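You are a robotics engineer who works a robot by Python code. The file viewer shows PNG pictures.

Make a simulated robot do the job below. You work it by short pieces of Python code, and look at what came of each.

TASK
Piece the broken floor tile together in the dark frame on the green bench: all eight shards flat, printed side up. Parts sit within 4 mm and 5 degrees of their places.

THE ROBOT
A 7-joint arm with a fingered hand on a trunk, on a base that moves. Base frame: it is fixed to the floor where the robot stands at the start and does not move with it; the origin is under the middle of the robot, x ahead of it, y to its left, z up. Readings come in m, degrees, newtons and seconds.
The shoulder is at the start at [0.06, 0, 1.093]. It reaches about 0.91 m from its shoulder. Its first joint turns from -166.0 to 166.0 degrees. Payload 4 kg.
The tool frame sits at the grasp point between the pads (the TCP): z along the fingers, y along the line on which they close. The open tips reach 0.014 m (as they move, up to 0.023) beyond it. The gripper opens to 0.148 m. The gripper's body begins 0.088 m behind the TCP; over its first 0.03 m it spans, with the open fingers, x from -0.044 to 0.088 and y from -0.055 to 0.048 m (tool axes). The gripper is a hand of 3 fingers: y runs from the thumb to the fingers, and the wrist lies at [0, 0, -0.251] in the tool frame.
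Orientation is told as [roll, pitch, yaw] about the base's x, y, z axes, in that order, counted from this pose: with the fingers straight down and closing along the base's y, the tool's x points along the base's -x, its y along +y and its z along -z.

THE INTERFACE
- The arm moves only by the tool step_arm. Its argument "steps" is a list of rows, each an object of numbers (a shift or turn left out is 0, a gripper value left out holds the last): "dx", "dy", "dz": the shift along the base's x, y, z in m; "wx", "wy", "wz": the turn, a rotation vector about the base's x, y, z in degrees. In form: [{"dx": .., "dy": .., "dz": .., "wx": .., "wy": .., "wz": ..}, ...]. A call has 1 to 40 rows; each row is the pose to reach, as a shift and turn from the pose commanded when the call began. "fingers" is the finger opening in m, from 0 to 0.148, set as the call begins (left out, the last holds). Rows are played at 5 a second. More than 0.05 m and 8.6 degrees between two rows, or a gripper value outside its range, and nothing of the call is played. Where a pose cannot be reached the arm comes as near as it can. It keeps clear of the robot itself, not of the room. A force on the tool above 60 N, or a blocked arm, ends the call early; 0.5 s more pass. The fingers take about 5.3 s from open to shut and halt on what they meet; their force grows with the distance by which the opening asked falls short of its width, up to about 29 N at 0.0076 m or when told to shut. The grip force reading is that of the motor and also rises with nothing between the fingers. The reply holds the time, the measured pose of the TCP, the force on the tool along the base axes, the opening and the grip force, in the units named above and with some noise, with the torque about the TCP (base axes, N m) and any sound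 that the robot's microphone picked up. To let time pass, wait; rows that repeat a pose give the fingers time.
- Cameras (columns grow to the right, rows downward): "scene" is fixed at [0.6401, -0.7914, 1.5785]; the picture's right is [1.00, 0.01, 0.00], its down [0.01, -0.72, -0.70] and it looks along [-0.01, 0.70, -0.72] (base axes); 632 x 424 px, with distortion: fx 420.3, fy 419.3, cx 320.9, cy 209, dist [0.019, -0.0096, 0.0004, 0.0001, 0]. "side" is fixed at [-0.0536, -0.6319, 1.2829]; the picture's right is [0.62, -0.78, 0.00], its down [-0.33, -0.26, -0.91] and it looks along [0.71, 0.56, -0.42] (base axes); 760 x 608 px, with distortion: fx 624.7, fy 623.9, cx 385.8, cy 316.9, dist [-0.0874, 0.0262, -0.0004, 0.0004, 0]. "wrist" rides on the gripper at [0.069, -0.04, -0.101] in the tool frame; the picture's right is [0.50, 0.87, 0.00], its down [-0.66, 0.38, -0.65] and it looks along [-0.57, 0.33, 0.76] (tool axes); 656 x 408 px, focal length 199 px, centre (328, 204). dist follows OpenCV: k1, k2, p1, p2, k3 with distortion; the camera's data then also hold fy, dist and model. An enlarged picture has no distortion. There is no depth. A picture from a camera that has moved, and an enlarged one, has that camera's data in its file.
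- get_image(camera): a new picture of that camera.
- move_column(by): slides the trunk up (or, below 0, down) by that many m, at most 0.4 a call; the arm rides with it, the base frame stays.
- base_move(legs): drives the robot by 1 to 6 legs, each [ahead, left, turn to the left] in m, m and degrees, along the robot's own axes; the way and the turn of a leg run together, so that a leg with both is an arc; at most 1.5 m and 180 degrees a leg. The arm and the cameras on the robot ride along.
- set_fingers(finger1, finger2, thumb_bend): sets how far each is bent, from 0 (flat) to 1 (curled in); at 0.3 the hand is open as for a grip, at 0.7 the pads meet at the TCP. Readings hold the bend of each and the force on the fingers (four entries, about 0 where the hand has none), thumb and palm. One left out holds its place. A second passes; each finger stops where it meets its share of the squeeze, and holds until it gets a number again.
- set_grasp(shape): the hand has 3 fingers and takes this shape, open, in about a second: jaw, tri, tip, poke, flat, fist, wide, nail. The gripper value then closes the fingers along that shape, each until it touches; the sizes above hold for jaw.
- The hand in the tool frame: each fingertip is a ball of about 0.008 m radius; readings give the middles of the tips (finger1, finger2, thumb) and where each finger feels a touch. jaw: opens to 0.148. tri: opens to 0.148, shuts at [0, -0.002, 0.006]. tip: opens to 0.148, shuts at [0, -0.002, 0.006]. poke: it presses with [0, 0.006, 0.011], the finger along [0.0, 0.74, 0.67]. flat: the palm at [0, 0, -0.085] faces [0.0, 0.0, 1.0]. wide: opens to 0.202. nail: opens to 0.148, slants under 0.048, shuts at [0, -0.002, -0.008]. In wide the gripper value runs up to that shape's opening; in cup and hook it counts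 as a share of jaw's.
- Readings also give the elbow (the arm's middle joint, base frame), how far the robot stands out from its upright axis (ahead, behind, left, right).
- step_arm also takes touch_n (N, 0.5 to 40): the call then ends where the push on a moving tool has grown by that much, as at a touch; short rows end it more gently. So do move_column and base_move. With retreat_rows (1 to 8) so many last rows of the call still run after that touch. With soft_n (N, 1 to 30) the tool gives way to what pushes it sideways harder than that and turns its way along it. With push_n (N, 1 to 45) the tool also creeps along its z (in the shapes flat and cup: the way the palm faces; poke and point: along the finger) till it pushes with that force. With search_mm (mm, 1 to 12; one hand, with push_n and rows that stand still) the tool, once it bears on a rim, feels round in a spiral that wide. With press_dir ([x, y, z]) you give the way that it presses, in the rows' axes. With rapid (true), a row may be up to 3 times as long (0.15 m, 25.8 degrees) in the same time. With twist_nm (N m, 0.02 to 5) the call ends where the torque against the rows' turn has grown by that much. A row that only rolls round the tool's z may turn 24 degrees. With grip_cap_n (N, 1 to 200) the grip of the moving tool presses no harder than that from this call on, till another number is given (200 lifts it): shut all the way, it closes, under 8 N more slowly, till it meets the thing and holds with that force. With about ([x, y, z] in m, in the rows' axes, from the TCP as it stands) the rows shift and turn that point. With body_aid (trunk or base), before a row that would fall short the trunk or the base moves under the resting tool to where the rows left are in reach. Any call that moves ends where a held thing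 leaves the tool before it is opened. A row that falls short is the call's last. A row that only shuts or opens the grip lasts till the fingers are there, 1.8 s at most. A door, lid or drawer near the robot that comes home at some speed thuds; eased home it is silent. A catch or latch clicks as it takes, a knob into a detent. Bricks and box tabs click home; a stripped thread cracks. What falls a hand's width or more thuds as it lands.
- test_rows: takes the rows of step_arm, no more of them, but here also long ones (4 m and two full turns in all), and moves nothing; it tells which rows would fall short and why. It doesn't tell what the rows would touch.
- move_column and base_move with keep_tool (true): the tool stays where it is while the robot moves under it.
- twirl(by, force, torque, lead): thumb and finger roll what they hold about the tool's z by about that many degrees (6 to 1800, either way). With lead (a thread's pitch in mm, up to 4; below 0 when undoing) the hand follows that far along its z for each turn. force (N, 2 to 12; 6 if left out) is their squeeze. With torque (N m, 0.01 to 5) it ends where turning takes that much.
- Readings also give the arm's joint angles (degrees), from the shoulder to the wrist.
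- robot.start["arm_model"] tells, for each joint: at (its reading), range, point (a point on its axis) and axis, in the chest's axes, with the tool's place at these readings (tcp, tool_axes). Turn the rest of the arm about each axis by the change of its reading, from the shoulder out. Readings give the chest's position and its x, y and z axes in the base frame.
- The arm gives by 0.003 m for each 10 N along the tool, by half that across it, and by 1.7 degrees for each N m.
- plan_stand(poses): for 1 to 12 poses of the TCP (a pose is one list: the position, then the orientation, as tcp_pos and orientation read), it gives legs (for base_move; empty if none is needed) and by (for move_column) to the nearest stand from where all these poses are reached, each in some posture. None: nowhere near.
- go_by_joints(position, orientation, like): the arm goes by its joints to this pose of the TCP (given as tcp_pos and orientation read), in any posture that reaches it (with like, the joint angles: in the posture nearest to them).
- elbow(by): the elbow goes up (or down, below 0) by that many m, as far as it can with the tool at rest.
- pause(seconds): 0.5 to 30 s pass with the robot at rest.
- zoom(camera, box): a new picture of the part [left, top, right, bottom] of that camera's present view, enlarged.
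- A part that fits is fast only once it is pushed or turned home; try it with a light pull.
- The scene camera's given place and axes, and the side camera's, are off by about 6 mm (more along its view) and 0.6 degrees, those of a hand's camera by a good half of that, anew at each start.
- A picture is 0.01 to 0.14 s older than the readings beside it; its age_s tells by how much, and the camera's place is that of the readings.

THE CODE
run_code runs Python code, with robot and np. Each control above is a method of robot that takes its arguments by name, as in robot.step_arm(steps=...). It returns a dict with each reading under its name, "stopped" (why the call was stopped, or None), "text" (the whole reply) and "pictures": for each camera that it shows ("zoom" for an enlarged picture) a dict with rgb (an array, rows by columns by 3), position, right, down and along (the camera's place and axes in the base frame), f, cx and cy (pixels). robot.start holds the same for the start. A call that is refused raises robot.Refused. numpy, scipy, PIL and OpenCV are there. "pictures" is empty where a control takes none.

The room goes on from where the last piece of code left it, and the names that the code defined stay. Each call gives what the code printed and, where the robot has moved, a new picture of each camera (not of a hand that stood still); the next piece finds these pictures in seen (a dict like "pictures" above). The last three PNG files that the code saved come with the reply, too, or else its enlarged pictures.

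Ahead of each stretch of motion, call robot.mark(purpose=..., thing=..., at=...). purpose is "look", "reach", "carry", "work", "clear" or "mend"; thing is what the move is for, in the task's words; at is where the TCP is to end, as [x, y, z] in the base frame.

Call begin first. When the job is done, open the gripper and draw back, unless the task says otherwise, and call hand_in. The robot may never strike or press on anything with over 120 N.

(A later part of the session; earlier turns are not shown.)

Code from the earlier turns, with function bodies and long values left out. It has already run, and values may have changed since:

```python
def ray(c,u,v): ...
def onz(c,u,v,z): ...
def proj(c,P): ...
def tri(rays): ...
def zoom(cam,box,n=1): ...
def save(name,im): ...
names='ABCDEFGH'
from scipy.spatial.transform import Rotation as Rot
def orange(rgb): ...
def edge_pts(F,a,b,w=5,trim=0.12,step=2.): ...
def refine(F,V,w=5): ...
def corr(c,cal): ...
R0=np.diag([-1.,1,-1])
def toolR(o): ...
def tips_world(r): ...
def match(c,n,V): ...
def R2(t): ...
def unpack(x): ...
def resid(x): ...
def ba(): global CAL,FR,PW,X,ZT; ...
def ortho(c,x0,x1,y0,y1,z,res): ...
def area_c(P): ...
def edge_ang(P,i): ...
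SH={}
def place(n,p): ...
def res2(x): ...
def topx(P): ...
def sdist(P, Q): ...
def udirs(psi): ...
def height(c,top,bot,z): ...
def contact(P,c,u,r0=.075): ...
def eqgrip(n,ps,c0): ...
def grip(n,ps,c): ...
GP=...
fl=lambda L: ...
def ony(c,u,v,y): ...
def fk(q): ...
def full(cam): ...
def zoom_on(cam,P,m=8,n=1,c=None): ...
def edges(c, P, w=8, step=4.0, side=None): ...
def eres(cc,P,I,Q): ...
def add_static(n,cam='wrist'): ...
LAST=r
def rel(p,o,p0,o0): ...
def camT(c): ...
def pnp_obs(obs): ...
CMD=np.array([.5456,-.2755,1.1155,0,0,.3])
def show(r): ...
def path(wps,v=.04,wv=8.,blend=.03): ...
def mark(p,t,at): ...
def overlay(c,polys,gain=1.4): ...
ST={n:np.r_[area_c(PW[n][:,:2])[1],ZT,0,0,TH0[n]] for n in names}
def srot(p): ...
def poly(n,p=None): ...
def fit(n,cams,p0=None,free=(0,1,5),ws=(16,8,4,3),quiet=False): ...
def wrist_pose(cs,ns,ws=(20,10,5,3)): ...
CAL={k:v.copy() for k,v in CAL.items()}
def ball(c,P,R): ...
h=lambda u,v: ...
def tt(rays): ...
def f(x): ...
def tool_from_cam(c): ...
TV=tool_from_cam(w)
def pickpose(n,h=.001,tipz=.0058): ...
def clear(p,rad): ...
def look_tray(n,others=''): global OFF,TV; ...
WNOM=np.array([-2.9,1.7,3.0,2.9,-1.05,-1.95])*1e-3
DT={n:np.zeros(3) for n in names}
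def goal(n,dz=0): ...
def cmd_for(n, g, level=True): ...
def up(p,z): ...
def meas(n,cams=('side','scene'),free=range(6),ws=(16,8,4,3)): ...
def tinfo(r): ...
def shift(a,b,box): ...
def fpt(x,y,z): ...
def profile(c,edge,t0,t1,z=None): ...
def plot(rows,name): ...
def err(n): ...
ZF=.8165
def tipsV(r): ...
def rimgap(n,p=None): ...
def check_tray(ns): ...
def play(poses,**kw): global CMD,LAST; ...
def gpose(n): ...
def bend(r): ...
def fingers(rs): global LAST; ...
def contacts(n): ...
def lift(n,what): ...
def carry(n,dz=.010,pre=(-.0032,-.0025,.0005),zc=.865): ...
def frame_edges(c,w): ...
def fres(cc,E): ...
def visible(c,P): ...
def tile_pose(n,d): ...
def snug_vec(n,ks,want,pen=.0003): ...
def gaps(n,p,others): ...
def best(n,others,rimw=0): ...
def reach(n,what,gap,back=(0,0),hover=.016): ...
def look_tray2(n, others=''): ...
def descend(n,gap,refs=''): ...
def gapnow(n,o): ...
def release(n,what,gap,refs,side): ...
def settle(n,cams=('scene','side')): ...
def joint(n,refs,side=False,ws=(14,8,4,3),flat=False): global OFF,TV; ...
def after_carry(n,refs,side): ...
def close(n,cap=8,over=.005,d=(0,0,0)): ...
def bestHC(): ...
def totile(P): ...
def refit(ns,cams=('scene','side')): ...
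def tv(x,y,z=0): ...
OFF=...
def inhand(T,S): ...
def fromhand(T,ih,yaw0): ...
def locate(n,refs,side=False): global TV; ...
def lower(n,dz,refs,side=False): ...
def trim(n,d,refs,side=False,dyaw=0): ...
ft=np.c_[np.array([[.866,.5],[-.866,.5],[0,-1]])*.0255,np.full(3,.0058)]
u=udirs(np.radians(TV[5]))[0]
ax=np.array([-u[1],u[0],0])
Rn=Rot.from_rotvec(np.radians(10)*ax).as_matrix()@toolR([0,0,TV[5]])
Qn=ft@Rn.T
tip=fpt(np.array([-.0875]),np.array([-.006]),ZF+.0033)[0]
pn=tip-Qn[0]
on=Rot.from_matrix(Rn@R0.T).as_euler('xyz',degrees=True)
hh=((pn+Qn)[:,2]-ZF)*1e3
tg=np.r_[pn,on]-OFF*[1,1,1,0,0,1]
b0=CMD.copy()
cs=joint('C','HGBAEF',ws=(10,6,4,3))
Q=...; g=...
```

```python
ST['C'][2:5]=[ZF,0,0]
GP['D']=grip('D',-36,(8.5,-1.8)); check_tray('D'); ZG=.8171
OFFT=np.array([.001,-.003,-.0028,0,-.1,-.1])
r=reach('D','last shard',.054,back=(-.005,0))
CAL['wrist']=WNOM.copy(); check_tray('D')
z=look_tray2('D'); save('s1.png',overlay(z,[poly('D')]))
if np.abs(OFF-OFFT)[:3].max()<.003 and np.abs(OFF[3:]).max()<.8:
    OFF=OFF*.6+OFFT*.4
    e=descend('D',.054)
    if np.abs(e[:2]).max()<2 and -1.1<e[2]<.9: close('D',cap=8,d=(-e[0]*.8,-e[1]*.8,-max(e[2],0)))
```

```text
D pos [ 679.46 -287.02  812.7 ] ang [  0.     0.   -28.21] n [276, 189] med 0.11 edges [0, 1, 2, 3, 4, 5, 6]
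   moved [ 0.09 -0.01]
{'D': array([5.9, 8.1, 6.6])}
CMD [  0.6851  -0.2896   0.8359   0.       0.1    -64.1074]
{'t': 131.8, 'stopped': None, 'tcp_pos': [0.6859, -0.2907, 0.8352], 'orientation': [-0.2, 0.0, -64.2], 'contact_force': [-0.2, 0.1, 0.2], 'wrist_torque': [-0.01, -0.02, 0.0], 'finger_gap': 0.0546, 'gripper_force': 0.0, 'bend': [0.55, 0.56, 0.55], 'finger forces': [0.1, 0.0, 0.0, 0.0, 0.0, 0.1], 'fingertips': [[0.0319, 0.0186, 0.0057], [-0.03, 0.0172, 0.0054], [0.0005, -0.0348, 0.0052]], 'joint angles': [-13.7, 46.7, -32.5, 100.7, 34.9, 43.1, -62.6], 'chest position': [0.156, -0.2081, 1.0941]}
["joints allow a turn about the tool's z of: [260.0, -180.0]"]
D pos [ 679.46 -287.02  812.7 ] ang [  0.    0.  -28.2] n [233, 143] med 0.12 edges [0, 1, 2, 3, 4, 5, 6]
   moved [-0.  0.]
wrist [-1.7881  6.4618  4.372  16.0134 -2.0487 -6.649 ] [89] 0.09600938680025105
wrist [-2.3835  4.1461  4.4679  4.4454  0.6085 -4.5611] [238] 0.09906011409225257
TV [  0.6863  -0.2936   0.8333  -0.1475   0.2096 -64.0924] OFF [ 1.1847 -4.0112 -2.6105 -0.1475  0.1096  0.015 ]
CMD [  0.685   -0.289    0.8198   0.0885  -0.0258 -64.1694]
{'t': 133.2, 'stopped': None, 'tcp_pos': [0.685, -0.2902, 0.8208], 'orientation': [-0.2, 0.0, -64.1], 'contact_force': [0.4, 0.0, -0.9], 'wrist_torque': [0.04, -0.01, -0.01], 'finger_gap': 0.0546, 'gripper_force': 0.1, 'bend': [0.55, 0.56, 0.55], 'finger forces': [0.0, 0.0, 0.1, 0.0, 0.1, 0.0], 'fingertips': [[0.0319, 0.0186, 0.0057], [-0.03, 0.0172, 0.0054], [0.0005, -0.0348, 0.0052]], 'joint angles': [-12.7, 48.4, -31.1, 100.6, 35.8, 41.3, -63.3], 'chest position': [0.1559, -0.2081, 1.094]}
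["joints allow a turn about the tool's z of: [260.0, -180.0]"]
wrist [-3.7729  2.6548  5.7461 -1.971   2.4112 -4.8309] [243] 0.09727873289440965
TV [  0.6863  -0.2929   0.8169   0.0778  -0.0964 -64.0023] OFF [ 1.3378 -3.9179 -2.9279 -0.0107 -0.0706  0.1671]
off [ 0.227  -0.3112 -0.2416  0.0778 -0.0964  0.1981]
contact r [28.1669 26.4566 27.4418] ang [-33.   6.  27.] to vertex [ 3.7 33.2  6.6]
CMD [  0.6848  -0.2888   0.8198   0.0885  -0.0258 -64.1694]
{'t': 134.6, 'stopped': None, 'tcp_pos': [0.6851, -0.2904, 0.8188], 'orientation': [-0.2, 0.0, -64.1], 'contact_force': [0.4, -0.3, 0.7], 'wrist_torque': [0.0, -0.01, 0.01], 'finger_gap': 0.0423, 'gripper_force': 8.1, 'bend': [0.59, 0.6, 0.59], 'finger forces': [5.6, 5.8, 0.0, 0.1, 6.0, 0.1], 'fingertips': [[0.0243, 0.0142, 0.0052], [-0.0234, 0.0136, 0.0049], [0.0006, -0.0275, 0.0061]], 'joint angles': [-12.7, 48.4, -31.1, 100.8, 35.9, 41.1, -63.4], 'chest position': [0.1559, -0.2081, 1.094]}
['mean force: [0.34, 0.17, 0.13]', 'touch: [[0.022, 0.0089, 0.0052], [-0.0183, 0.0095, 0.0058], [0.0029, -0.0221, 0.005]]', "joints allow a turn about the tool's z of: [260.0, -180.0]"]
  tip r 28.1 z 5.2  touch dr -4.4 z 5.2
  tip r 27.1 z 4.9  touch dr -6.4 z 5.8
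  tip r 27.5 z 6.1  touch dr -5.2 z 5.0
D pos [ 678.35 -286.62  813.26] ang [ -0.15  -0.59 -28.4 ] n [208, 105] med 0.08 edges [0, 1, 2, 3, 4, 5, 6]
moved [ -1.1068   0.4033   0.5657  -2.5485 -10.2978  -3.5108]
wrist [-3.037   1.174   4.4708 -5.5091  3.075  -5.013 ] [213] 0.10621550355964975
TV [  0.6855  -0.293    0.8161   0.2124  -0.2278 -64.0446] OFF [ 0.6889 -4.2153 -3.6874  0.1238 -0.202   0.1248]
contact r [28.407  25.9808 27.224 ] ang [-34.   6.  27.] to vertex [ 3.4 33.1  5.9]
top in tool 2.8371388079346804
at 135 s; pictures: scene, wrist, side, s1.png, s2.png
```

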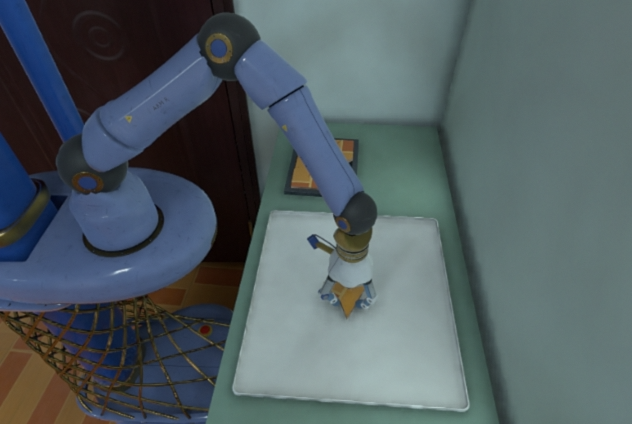

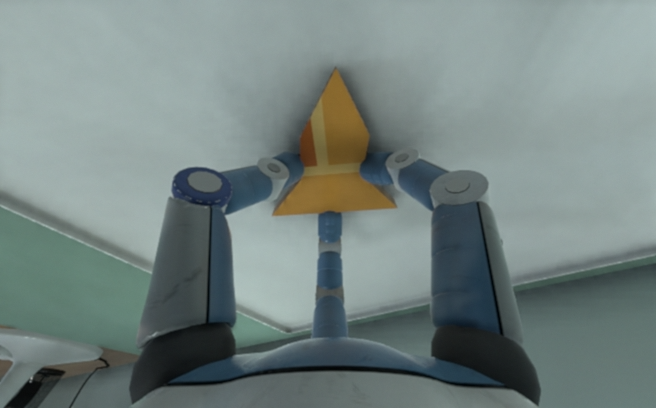

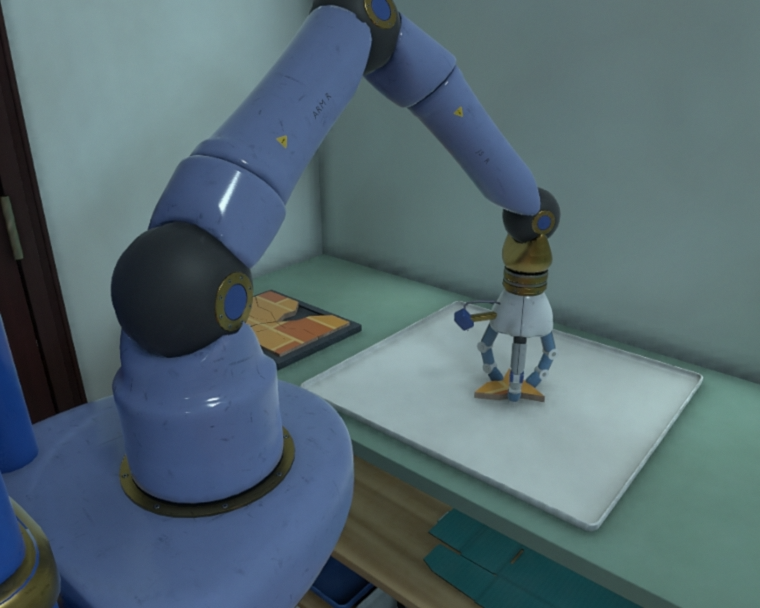

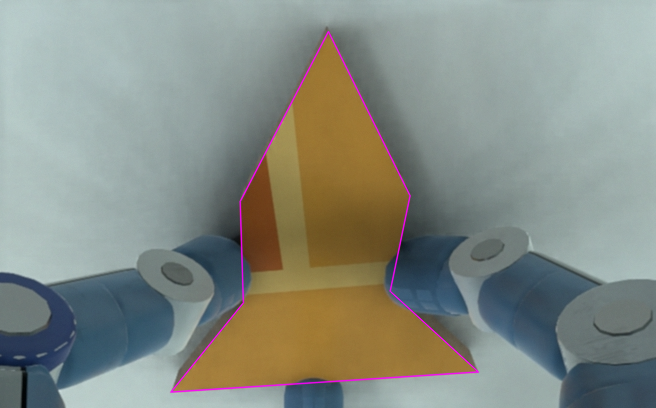

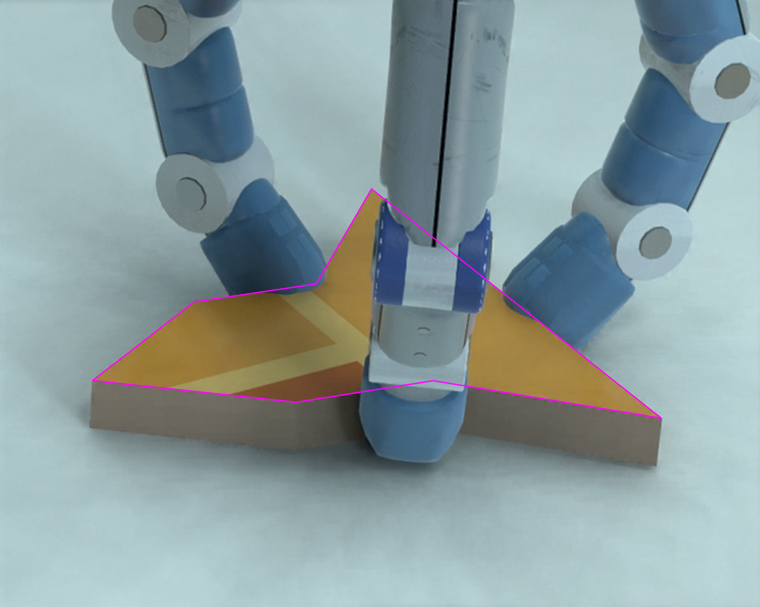

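```python
REF='FEBACHG'; DT['D']=best('D','FEBACH')
if lift('D','last shard'):
    z=look_tray('D'); IH=inhand(TV,ST['D']); print('top in tool',(TV[2]-ST['D'][2])*1e3)
    if carry('D',dz=.016,pre=(-.0015,-.003,0)):
        WFR=np.array([-1.5,3,5,0,1,-4.])*1e-3
        cs=locate('D',REF,True); save('s1.png',overlay(cs[0],[poly('D')],1.6)); save('s2.png',overlay(cs[1],[poly('D')],1.8))
```

```text
best D [ 0.26 -0.23] 0.13 {'rim': np.float64(0.7), 'F': np.float64(0.85), 'E': np.float64(0.87), 'B': np.float64(2.55), 'A': np.float64(1.15), 'C': np.float64(1.85), 'H': np.float64(3.18)}
CMD [  0.6848  -0.2888   0.8388   0.0885  -0.0258 -64.1694]
{'t': 135.8, 'stopped': None, 'tcp_pos': [0.6834, -0.2908, 0.8389], 'orientation': [-0.2, -0.1, -64.1], 'contact_force': [-0.2, 0.6, -0.7], 'wrist_torque': [0.04, -0.01, 0.0], 'finger_gap': 0.0422, 'gripper_force': 7.8, 'bend': [0.59, 0.6, 0.59], 'finger forces': [5.8, 5.3, 0.0, 0.0, 6.2, 0.0], 'fingertips': [[0.0256, 0.014, 0.0053], [-0.0234, 0.0133, 0.005], [0.0006, -0.0275, 0.0061]], 'joint angles': [-13.6, 46.1, -32.3, 101.1, 34.3, 43.0, -62.2], 'chest position': [0.1559, -0.2081, 1.094]}
['touch: [[0.0227, 0.0087, 0.0052], [-0.0193, 0.0102, 0.0046], [0.0036, -0.022, 0.0054]]', "joints allow a turn about the tool's z of: [260.0, -180.0]"]
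  tip r 29.2 z 5.3  touch dr -4.9 z 5.2
  tip r 26.9 z 5.0  touch dr -5.1 z 4.6
  tip r 27.5 z 6.1  touch dr -5.2 z 5.4
D pos [ 677.83 -286.48  832.89] ang [ -0.14  -0.62 -28.44] n [205, 111] med 0.07 edges [0, 1, 2, 3, 4, 5, 6]
lifted [-0.515   0.1407 19.6317  0.1855 -0.479  -0.6952]
wrist [-3.6749  2.8499  5.4684  8.2005  0.214  -5.7981] [217] 0.13727514280047537
TV [  0.6849  -0.2928   0.8361  -0.2135   0.2492 -63.9753] OFF [ 0.0494 -4.0107 -2.6781 -0.302   0.275   0.1941]
top in tool 3.2147543852837357
CMD [  0.6803   0.1311   0.8383  -0.4083   0.3651 -39.4438]
{'t': 139.1, 'stopped': None, 'tcp_pos': [0.6787, 0.1309, 0.8392], 'orientation': [-0.5, 0.5, -39.7], 'contact_force': [0.5, -0.2, 0.2], 'wrist_torque': [0.01, -0.01, -0.05], 'finger_gap': 0.0424, 'gripper_force': 7.7, 'bend': [0.59, 0.6, 0.59], 'finger forces': [5.7, 4.9, 0.1, 0.0, 6.5, 0.0], 'fingertips': [[0.0256, 0.014, 0.0053], [-0.0245, 0.0131, 0.0048], [0.0001, -0.0277, 0.0044]], 'joint angles': [-51.4, 58.4, -28.0, 72.2, 28.9, 56.9, -31.2], 'chest position': [0.156, -0.2072, 1.0922]}
['touch: [[0.0217, 0.0095, 0.0046], [-0.0192, 0.0099, 0.0049], [0.003, -0.0227, 0.0049]]', "joints allow a turn about the tool's z of: [220.0, -180.0]"]
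  tip r 29.2 z 5.3  touch dr -5.5 z 4.6
  tip r 27.8 z 4.8  touch dr -6.2 z 4.9
  tip r 27.7 z 4.4  touch dr -4.8 z 4.9
wrist [-0.4658  3.2637  5.9455 -0.579  -1.5011 -4.5268] [18, 32, 22, 45, 14] 0.1213705116823714
err D [ 0.05  1.31 15.83] [-0.05 -0.26 -0.66]
joint [('Dwr', 173, 0.1), ('Dsc', 95, 0.57), ('Dsi', 153, 0.09), ('Fwr', 169, 0.06), ('Ewr', 177, 0.12), ('Bwr', 104, 0.11), ('Awr', 228, 0.12), ('Fsc', 23, 0.54), ('Esc', 92, 0.1), ('Bsc', 45, 0.26), ('Asc', 34, 0.22), ('Csc', 42, 0.1), ('Hsc', 19, 0.14), ('Gsc', 66, 0.06)] refs moved [[-0.03, -0.04, -0.04], [0.11, 0.08, -0.04], [0.58, 0.06, -0.05], [0.26, -0.16, 0.06], [0.03, 0.17, 0.02], [-0.28, 0.01, -0.02], [0.01, 0.08, -0.01]]
TV [  0.6822   0.1313   0.8354  -0.6031   0.3778 -39.7997] OFF [ 1.8078  0.2421 -2.855  -0.1948  0.0127 -0.3559] top in tool 2.80
err D [-0.05  1.06 16.15] [ 0.29 -0.04 -0.36]
rim gaps D {'R': array([0.72, 1.12])}
gaps D {'rim': 0.72, 'F': -0.41, 'E': 1.16, 'B': 3.12, 'A': 0.12, 'C': 2.76, 'H': 4.39, 'G': 2.08}
at 139 s; pictures: scene, wrist, side, s1.png, s2.png
```

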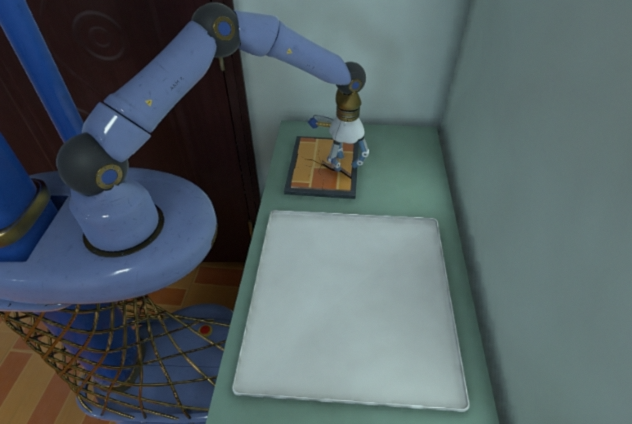

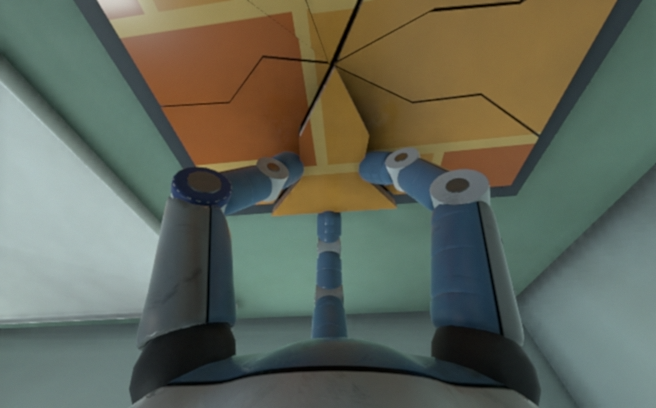

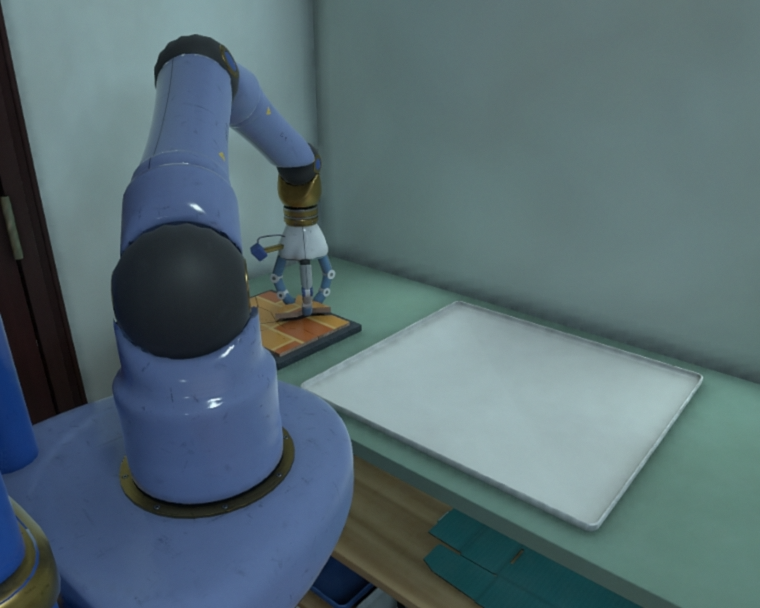

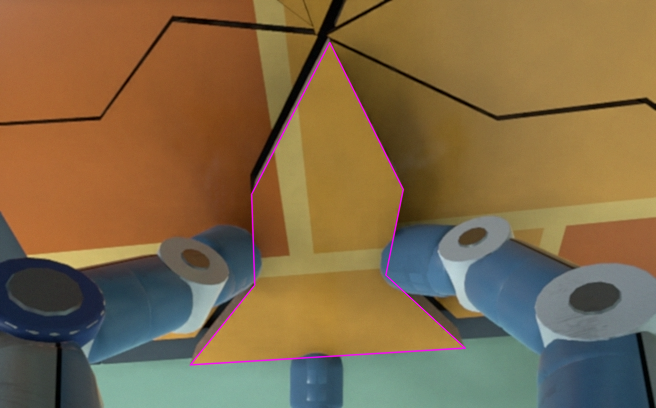

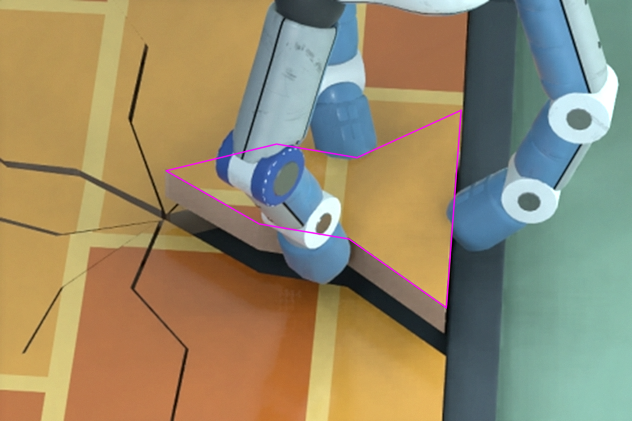

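```python
ST['B'][0]-=.00058; REF='FEA'
DT['D']=best('D','FEACH'); IH=inhand(TV,ST['D'])
cs=lower('D',.0113,REF,True); save('s1.png',overlay(cs[0],[poly(m) for m in 'DFE'],1.6))
```

```text
best D [ 0.31 -0.17] 0.15 {'rim': np.float64(0.64), 'F': np.float64(0.86), 'E': np.float64(0.81), 'A': np.float64(0.85), 'C': np.float64(1.74), 'H': np.float64(3.46)}
CMD [  0.6805   0.1301   0.8335  -0.4083   0.3651 -39.0631]
{'t': 140.3, 'stopped': None, 'tcp_pos': [0.6797, 0.1307, 0.8335], 'orientation': [-0.5, 0.5, -39.3], 'contact_force': [-0.2, 0.0, -0.9], 'wrist_torque': [0.05, 0.0, -0.02], 'finger_gap': 0.0424, 'gripper_force': 7.9, 'bend': [0.59, 0.6, 0.59], 'finger forces': [5.8, 4.7, 0.1, 0.1, 6.5, 0.0], 'fingertips': [[0.0256, 0.014, 0.0053], [-0.0245, 0.0131, 0.0048], [0.0001, -0.0277, 0.0044]], 'joint angles': [-51.1, 58.7, -27.6, 72.3, 28.9, 56.4, -31.8], 'chest position': [0.156, -0.2071, 1.0922]}
['touch: [[0.022, 0.0092, 0.0046], [-0.019, 0.0101, 0.0053], [0.0036, -0.0231, 0.0056]]', "joints allow a turn about the tool's z of: [220.0, -180.0]"]
  tip r 29.2 z 5.3  touch dr -5.3 z 4.6
  tip r 27.8 z 4.8  touch dr -6.3 z 5.3
  tip r 27.7 z 4.4  touch dr -4.3 z 5.6
wrist [ 0.9696  2.7732  5.2113 -2.2593 -4.3511 -7.1066] [24, 30, 46] 0.073826601440973
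err D [ 0.32  0.13 10.89] [ 0.2  -0.14  0.01]
joint [('Dwr', 184, 0.11), ('Dsc', 94, 0.46), ('Dsi', 164, 0.09), ('Fwr', 170, 0.07), ('Ewr', 186, 0.07), ('Awr', 252, 0.13), ('Fsc', 19, 0.36), ('Esc', 85, 0.11), ('Asc', 46, 0.37)] refs moved [[0.1, -0.11, -0.04], [0.01, -0.08, -0.02], [0.07, -0.16, -0.01]]
TV [  0.6825   0.1299   0.8301  -0.474    0.367  -39.3454] OFF [ 2.0574 -0.1997 -3.3371 -0.0658  0.0019 -0.2823] top in tool 2.44
err D [ 0.1  -0.49 11.17] [ 0.34 -0.07 -0.04]
rim gaps D {'R': array([0.67, 0.54])}
gaps D {'rim': 0.54, 'F': 1.21, 'E': 0.58, 'A': 1.14}
at 140 s; pictures: scene, wrist, side, s1.png
```

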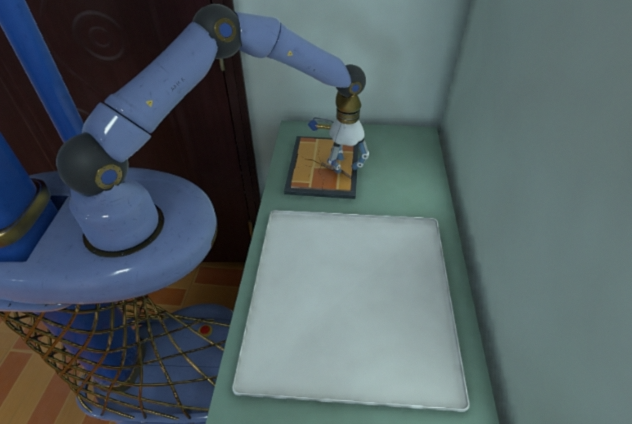

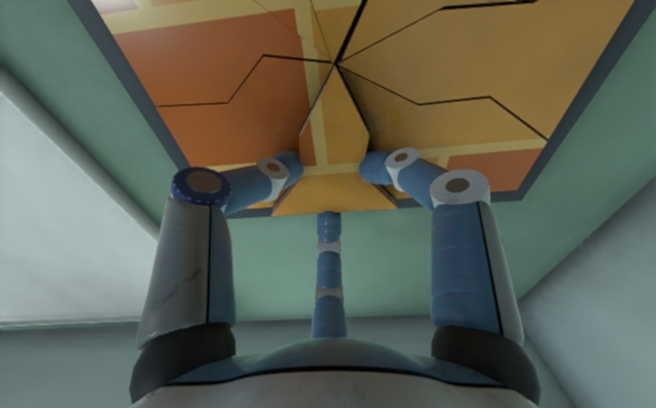

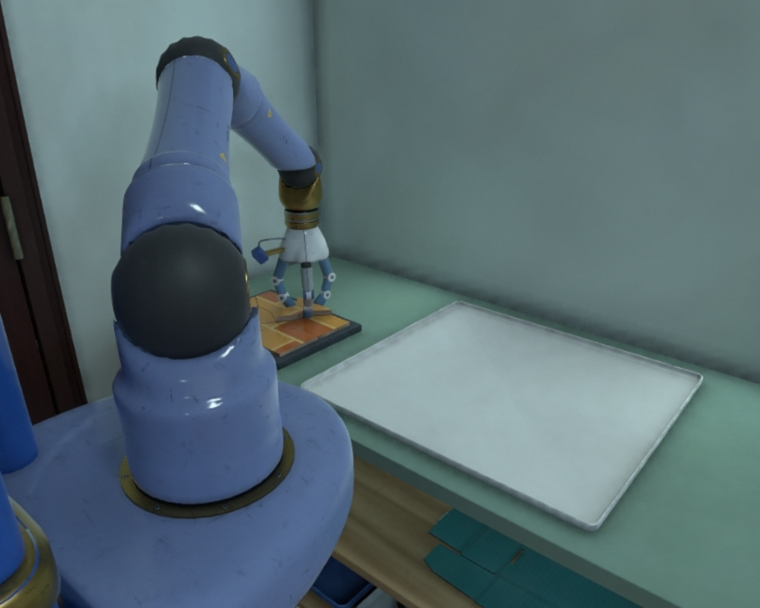

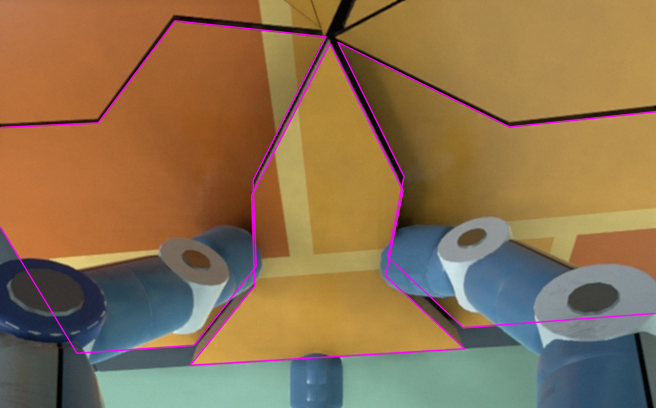

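```python
release('D','last shard',.050,REF,True)
```

```text
CMD [  0.6805   0.1301   0.8335  -0.4083   0.3651 -39.0631]
{'t': 141.5, 'stopped': None, 'tcp_pos': [0.6797, 0.1306, 0.8338], 'orientation': [-0.5, 0.5, -39.3], 'contact_force': [-0.2, 0.1, 0.8], 'wrist_torque': [0.0, 0.01, 0.01], 'finger_gap': 0.0498, 'gripper_force': 0.0, 'bend': [0.57, 0.57, 0.56], 'finger forces': [0.0, 0.0, 0.0, 0.1, 0.0, 0.0], 'fingertips': [[0.0279, 0.0164, 0.0061], [-0.0279, 0.0156, 0.006], [0.0004, -0.0334, 0.0052]], 'joint angles': [-51.1, 58.7, -27.6, 72.3, 28.9, 56.4, -31.8], 'chest position': [0.156, -0.2072, 1.0922]}
['mean force: [0.12, -0.06, -0.57]', "joints allow a turn about the tool's z of: [220.0, -180.0]"]
joint [('Dwr', 129, 0.06), ('Dsc', 84, 0.35), ('Dsi', 107, 0.07), ('Fwr', 233, 0.1), ('Ewr', 147, 0.05), ('Awr', 254, 0.11), ('Fsc', 21, 0.4), ('Esc', 51, 0.11), ('Asc', 46, 0.24)] refs moved [[-0.03, 0.01, -0.01], [-0.0, 0.08, 0.01], [0.04, 0.12, -0.03]]
TV [  0.6826   0.13     0.8304  -0.5566   0.421  -39.3657] OFF [ 2.1517 -0.1363 -3.0111 -0.1483  0.0558 -0.3026] top in tool 14.00
err D [-0.3  -0.29 -0.06] [-0.07 -0.14 -0.01]
rim gaps D {'R': array([1.11, 0.92])}
gaps D {'rim': 0.92, 'F': 0.84, 'E': 0.39, 'A': 0.94}
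release shift [ -0.3964   0.2029 -11.2345] [-0.4098 -0.0715  0.0366] hand [ 0.0942  0.0634  0.326  -0.0825  0.0539 -0.0203]
gaps D {'rim': 0.92, 'F': 0.84, 'E': 0.39, 'A': 0.94}
at 141 s; pictures: scene, wrist, side, s1.png, s2.png, s3.png
```

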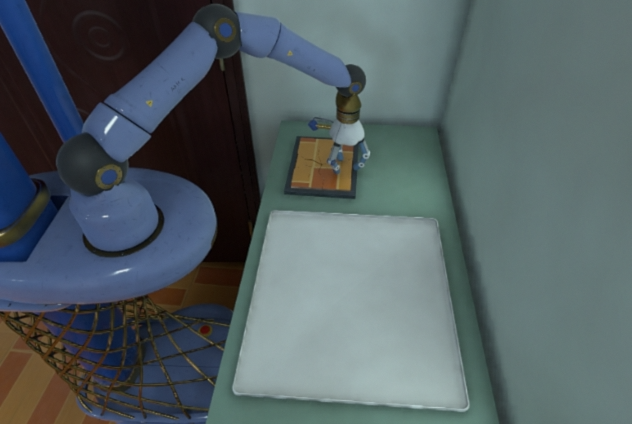

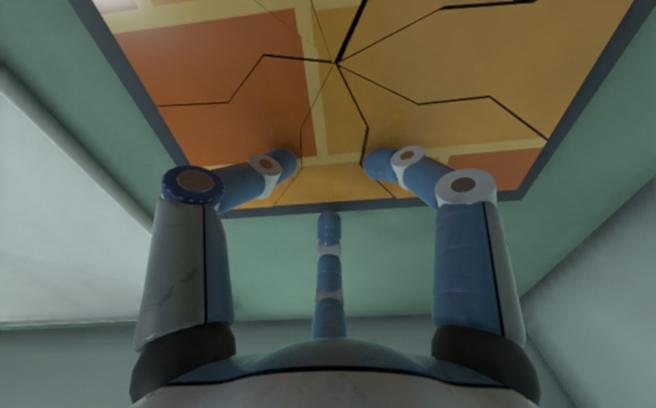

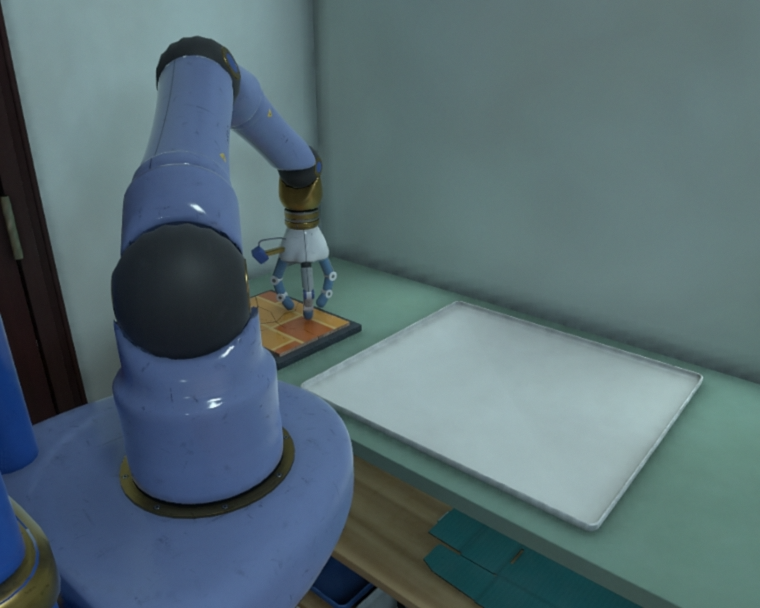

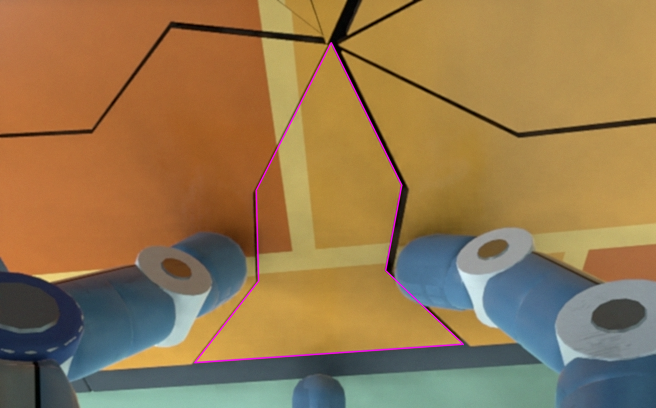

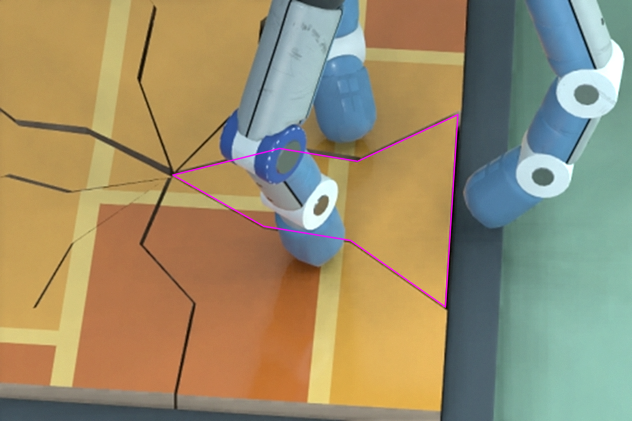

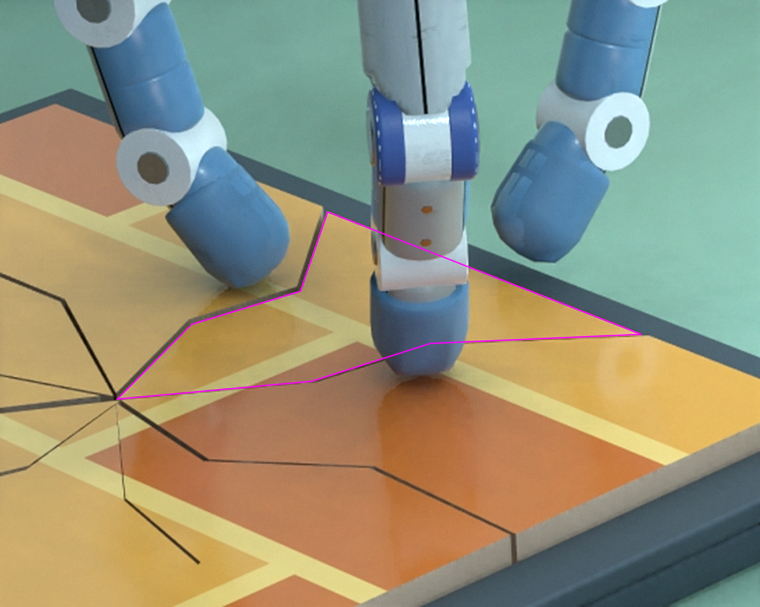

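```python
tg=np.array([.62,.11,1.02,0,0,CMD[5]]); mark('clear','finished tile',tg)
r=play(path([up(CMD,.90),tg],v=.04),fingers=.10)
for n in names: DT[n]=np.zeros(3); ST[n][2:5]=[ZF,0,0]
fs=zoom('scene',[270,132,375,202],4)
for n in names:
    cams=[fs]+([zoom_on('side',poly(n),12,n=2)] if n in 'FDEBA' else [])
    ST[n]=fit(n,cams,ws=(5,4,3),quiet=True); e=ST[n]-goal(n)
    print(n,'centre off %.1f mm, worst corner %.1f mm, turn %.1f deg'%(np.hypot(*e[:2])*1e3,np.linalg.norm((poly(n)-poly(n,goal(n))),axis=1).max()*1e3,np.degrees(e[5])),np.round(e[:2]*1e3,1))
save('s1.png',ortho(fs,.50,.75,.01,.30,ZF,.0003)*1.7)
save('s2.png',zoom('side',[240,275,370,380],2)['rgb']*1.7)
```

```text
CMD [  0.62     0.11     1.02     0.       0.     -39.0631]
{'t': 143.5, 'stopped': None, 'tcp_pos': [0.6209, 0.1089, 1.0202], 'orientation': [0.1, 0.2, -39.1], 'contact_force': [0.2, 0.2, -0.2], 'wrist_torque': [0.03, -0.02, -0.03], 'finger_gap': 0.0984, 'gripper_force': 0.1, 'bend': [0.43, 0.43, 0.44], 'finger forces': [0.0, 0.1, 0.0, 0.0, 0.0, 0.0], 'fingertips': [[0.0501, 0.0295, 0.0059], [-0.0502, 0.0285, 0.0061], [0.0003, -0.0579, 0.0057]], 'joint angles': [-60.3, 34.3, -34.3, 82.9, 20.0, 68.9, -27.0], 'chest position': [0.1556, -0.2071, 1.0932]}
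["joints allow a turn about the tool's z of: [220.0, -160.0]"]
A centre off 0.3 mm, worst corner 1.3 mm, turn 1.0 deg [-0.3 -0.2]
B centre off 1.1 mm, worst corner 1.5 mm, turn 0.4 deg [ 0.4 -1. ]
C centre off 2.0 mm, worst corner 2.3 mm, turn -0.5 deg [ 1.2 -1.6]
D centre off 0.5 mm, worst corner 0.7 mm, turn 0.3 deg [ 0.3 -0.4]
E centre off 1.3 mm, worst corner 1.6 mm, turn 0.3 deg [ 0.8 -1. ]
F centre off 1.3 mm, worst corner 1.6 mm, turn 0.5 deg [0.9 0.9]
G centre off 1.4 mm, worst corner 2.0 mm, turn 0.8 deg [-0.8  1.1]
H centre off 4.7 mm, worst corner 4.8 mm, turn 0.1 deg [0.  4.7]
at 144 s; pictures: scene, wrist, side, s1.png, s2.png
```

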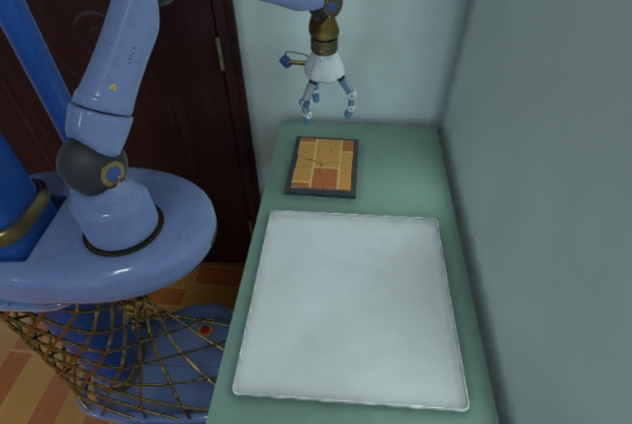

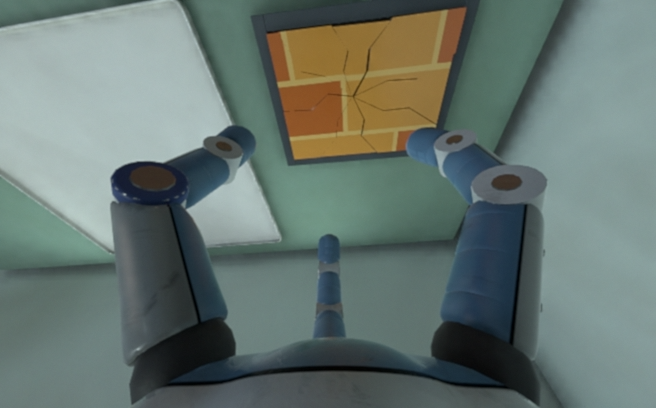

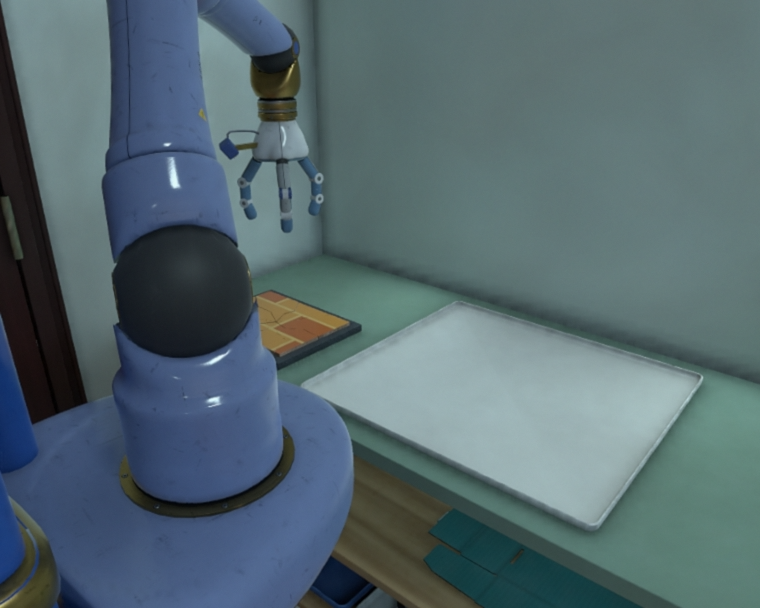

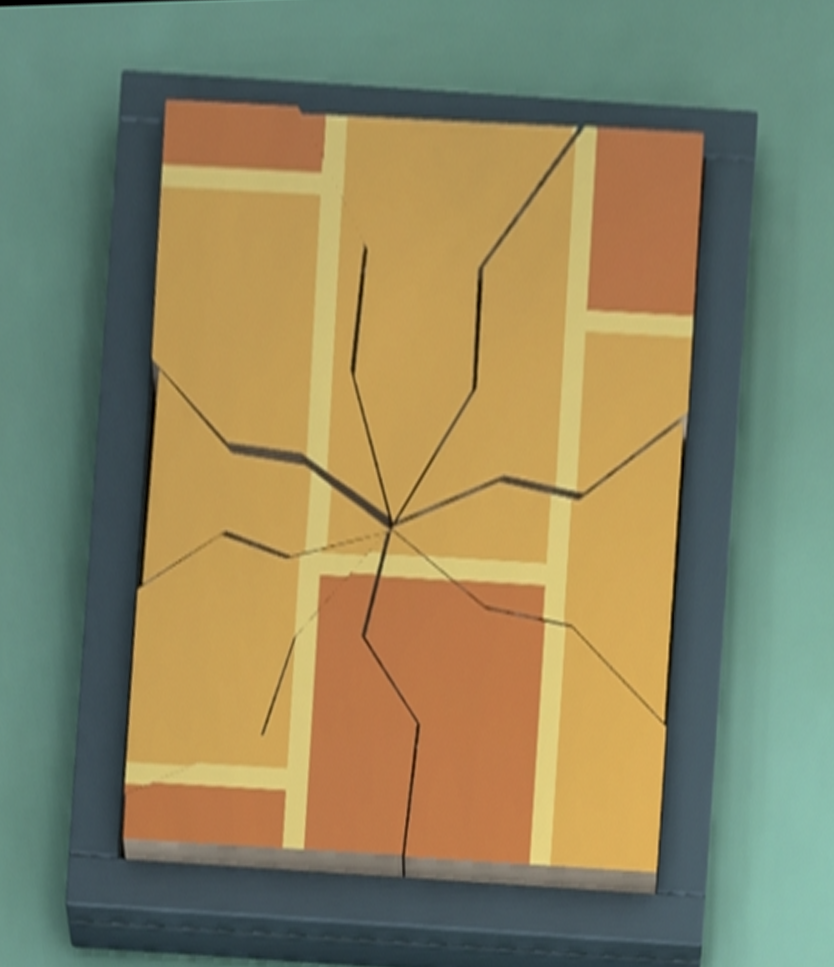

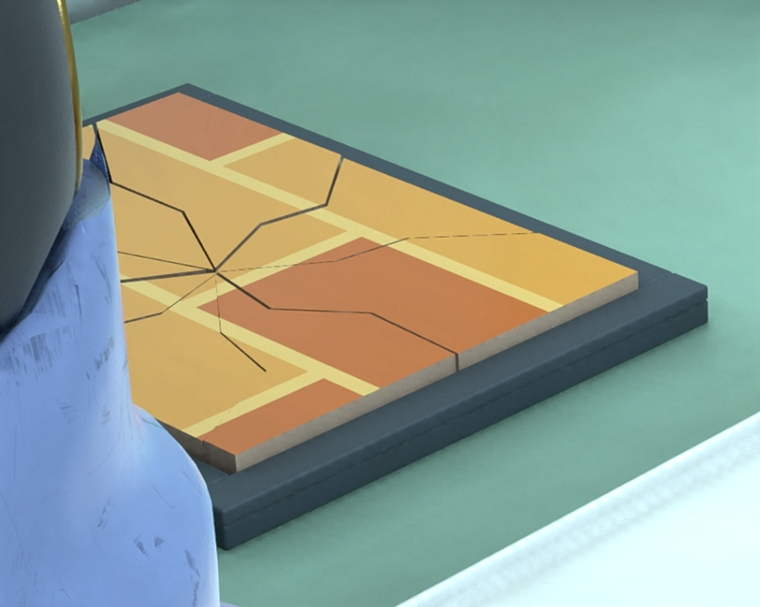

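```python
try:
    ST['H']=tile_pose('H',[-.0002,-.0019,0])
    save('s1.png',overlay(fs,[poly(k) for k in 'ABCDEFGH'],1.7))
except Exception as e:
    print('overlay err',e)
from PIL import Image
r=robot.get_image(camera='scene'); Image.fromarray(r['pictures']['scene']['rgb']).save('s2.png')
r=robot.get_image(camera='side'); Image.fromarray(r['pictures']['side']['rgb']).save('s3.png')
print(r['text'])
```

```text
taken
at 144 s; pictures: s1.png, s2.png, s3.png
```

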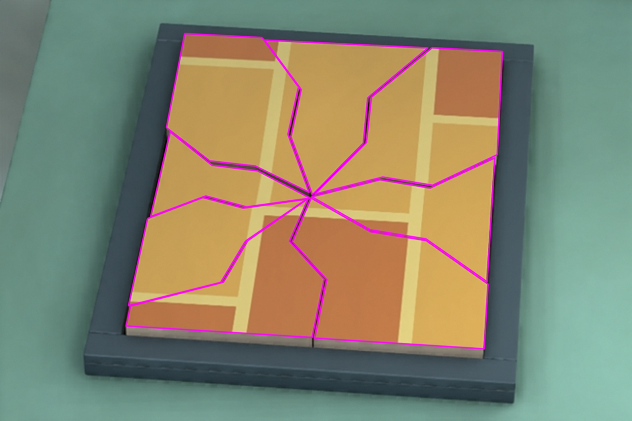

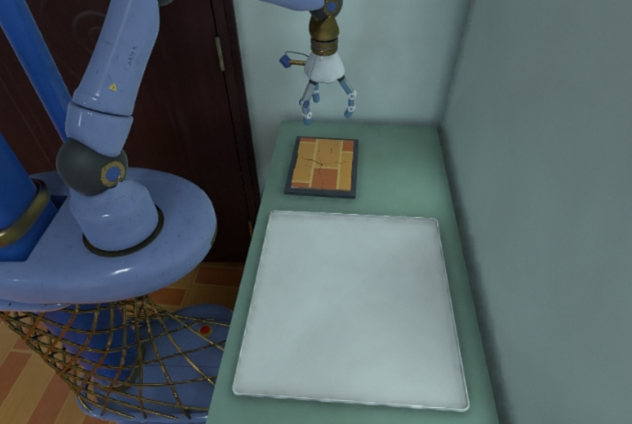

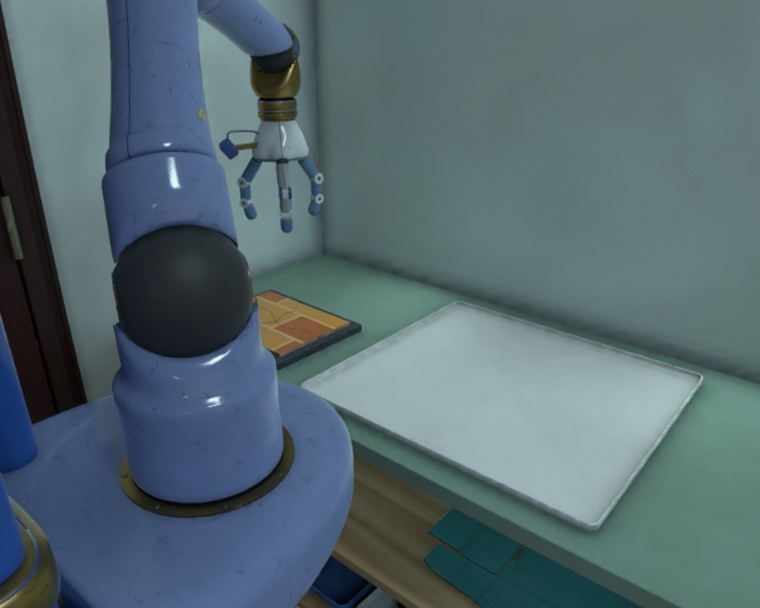

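Request:
hand_in()

```text
Handed in.
```

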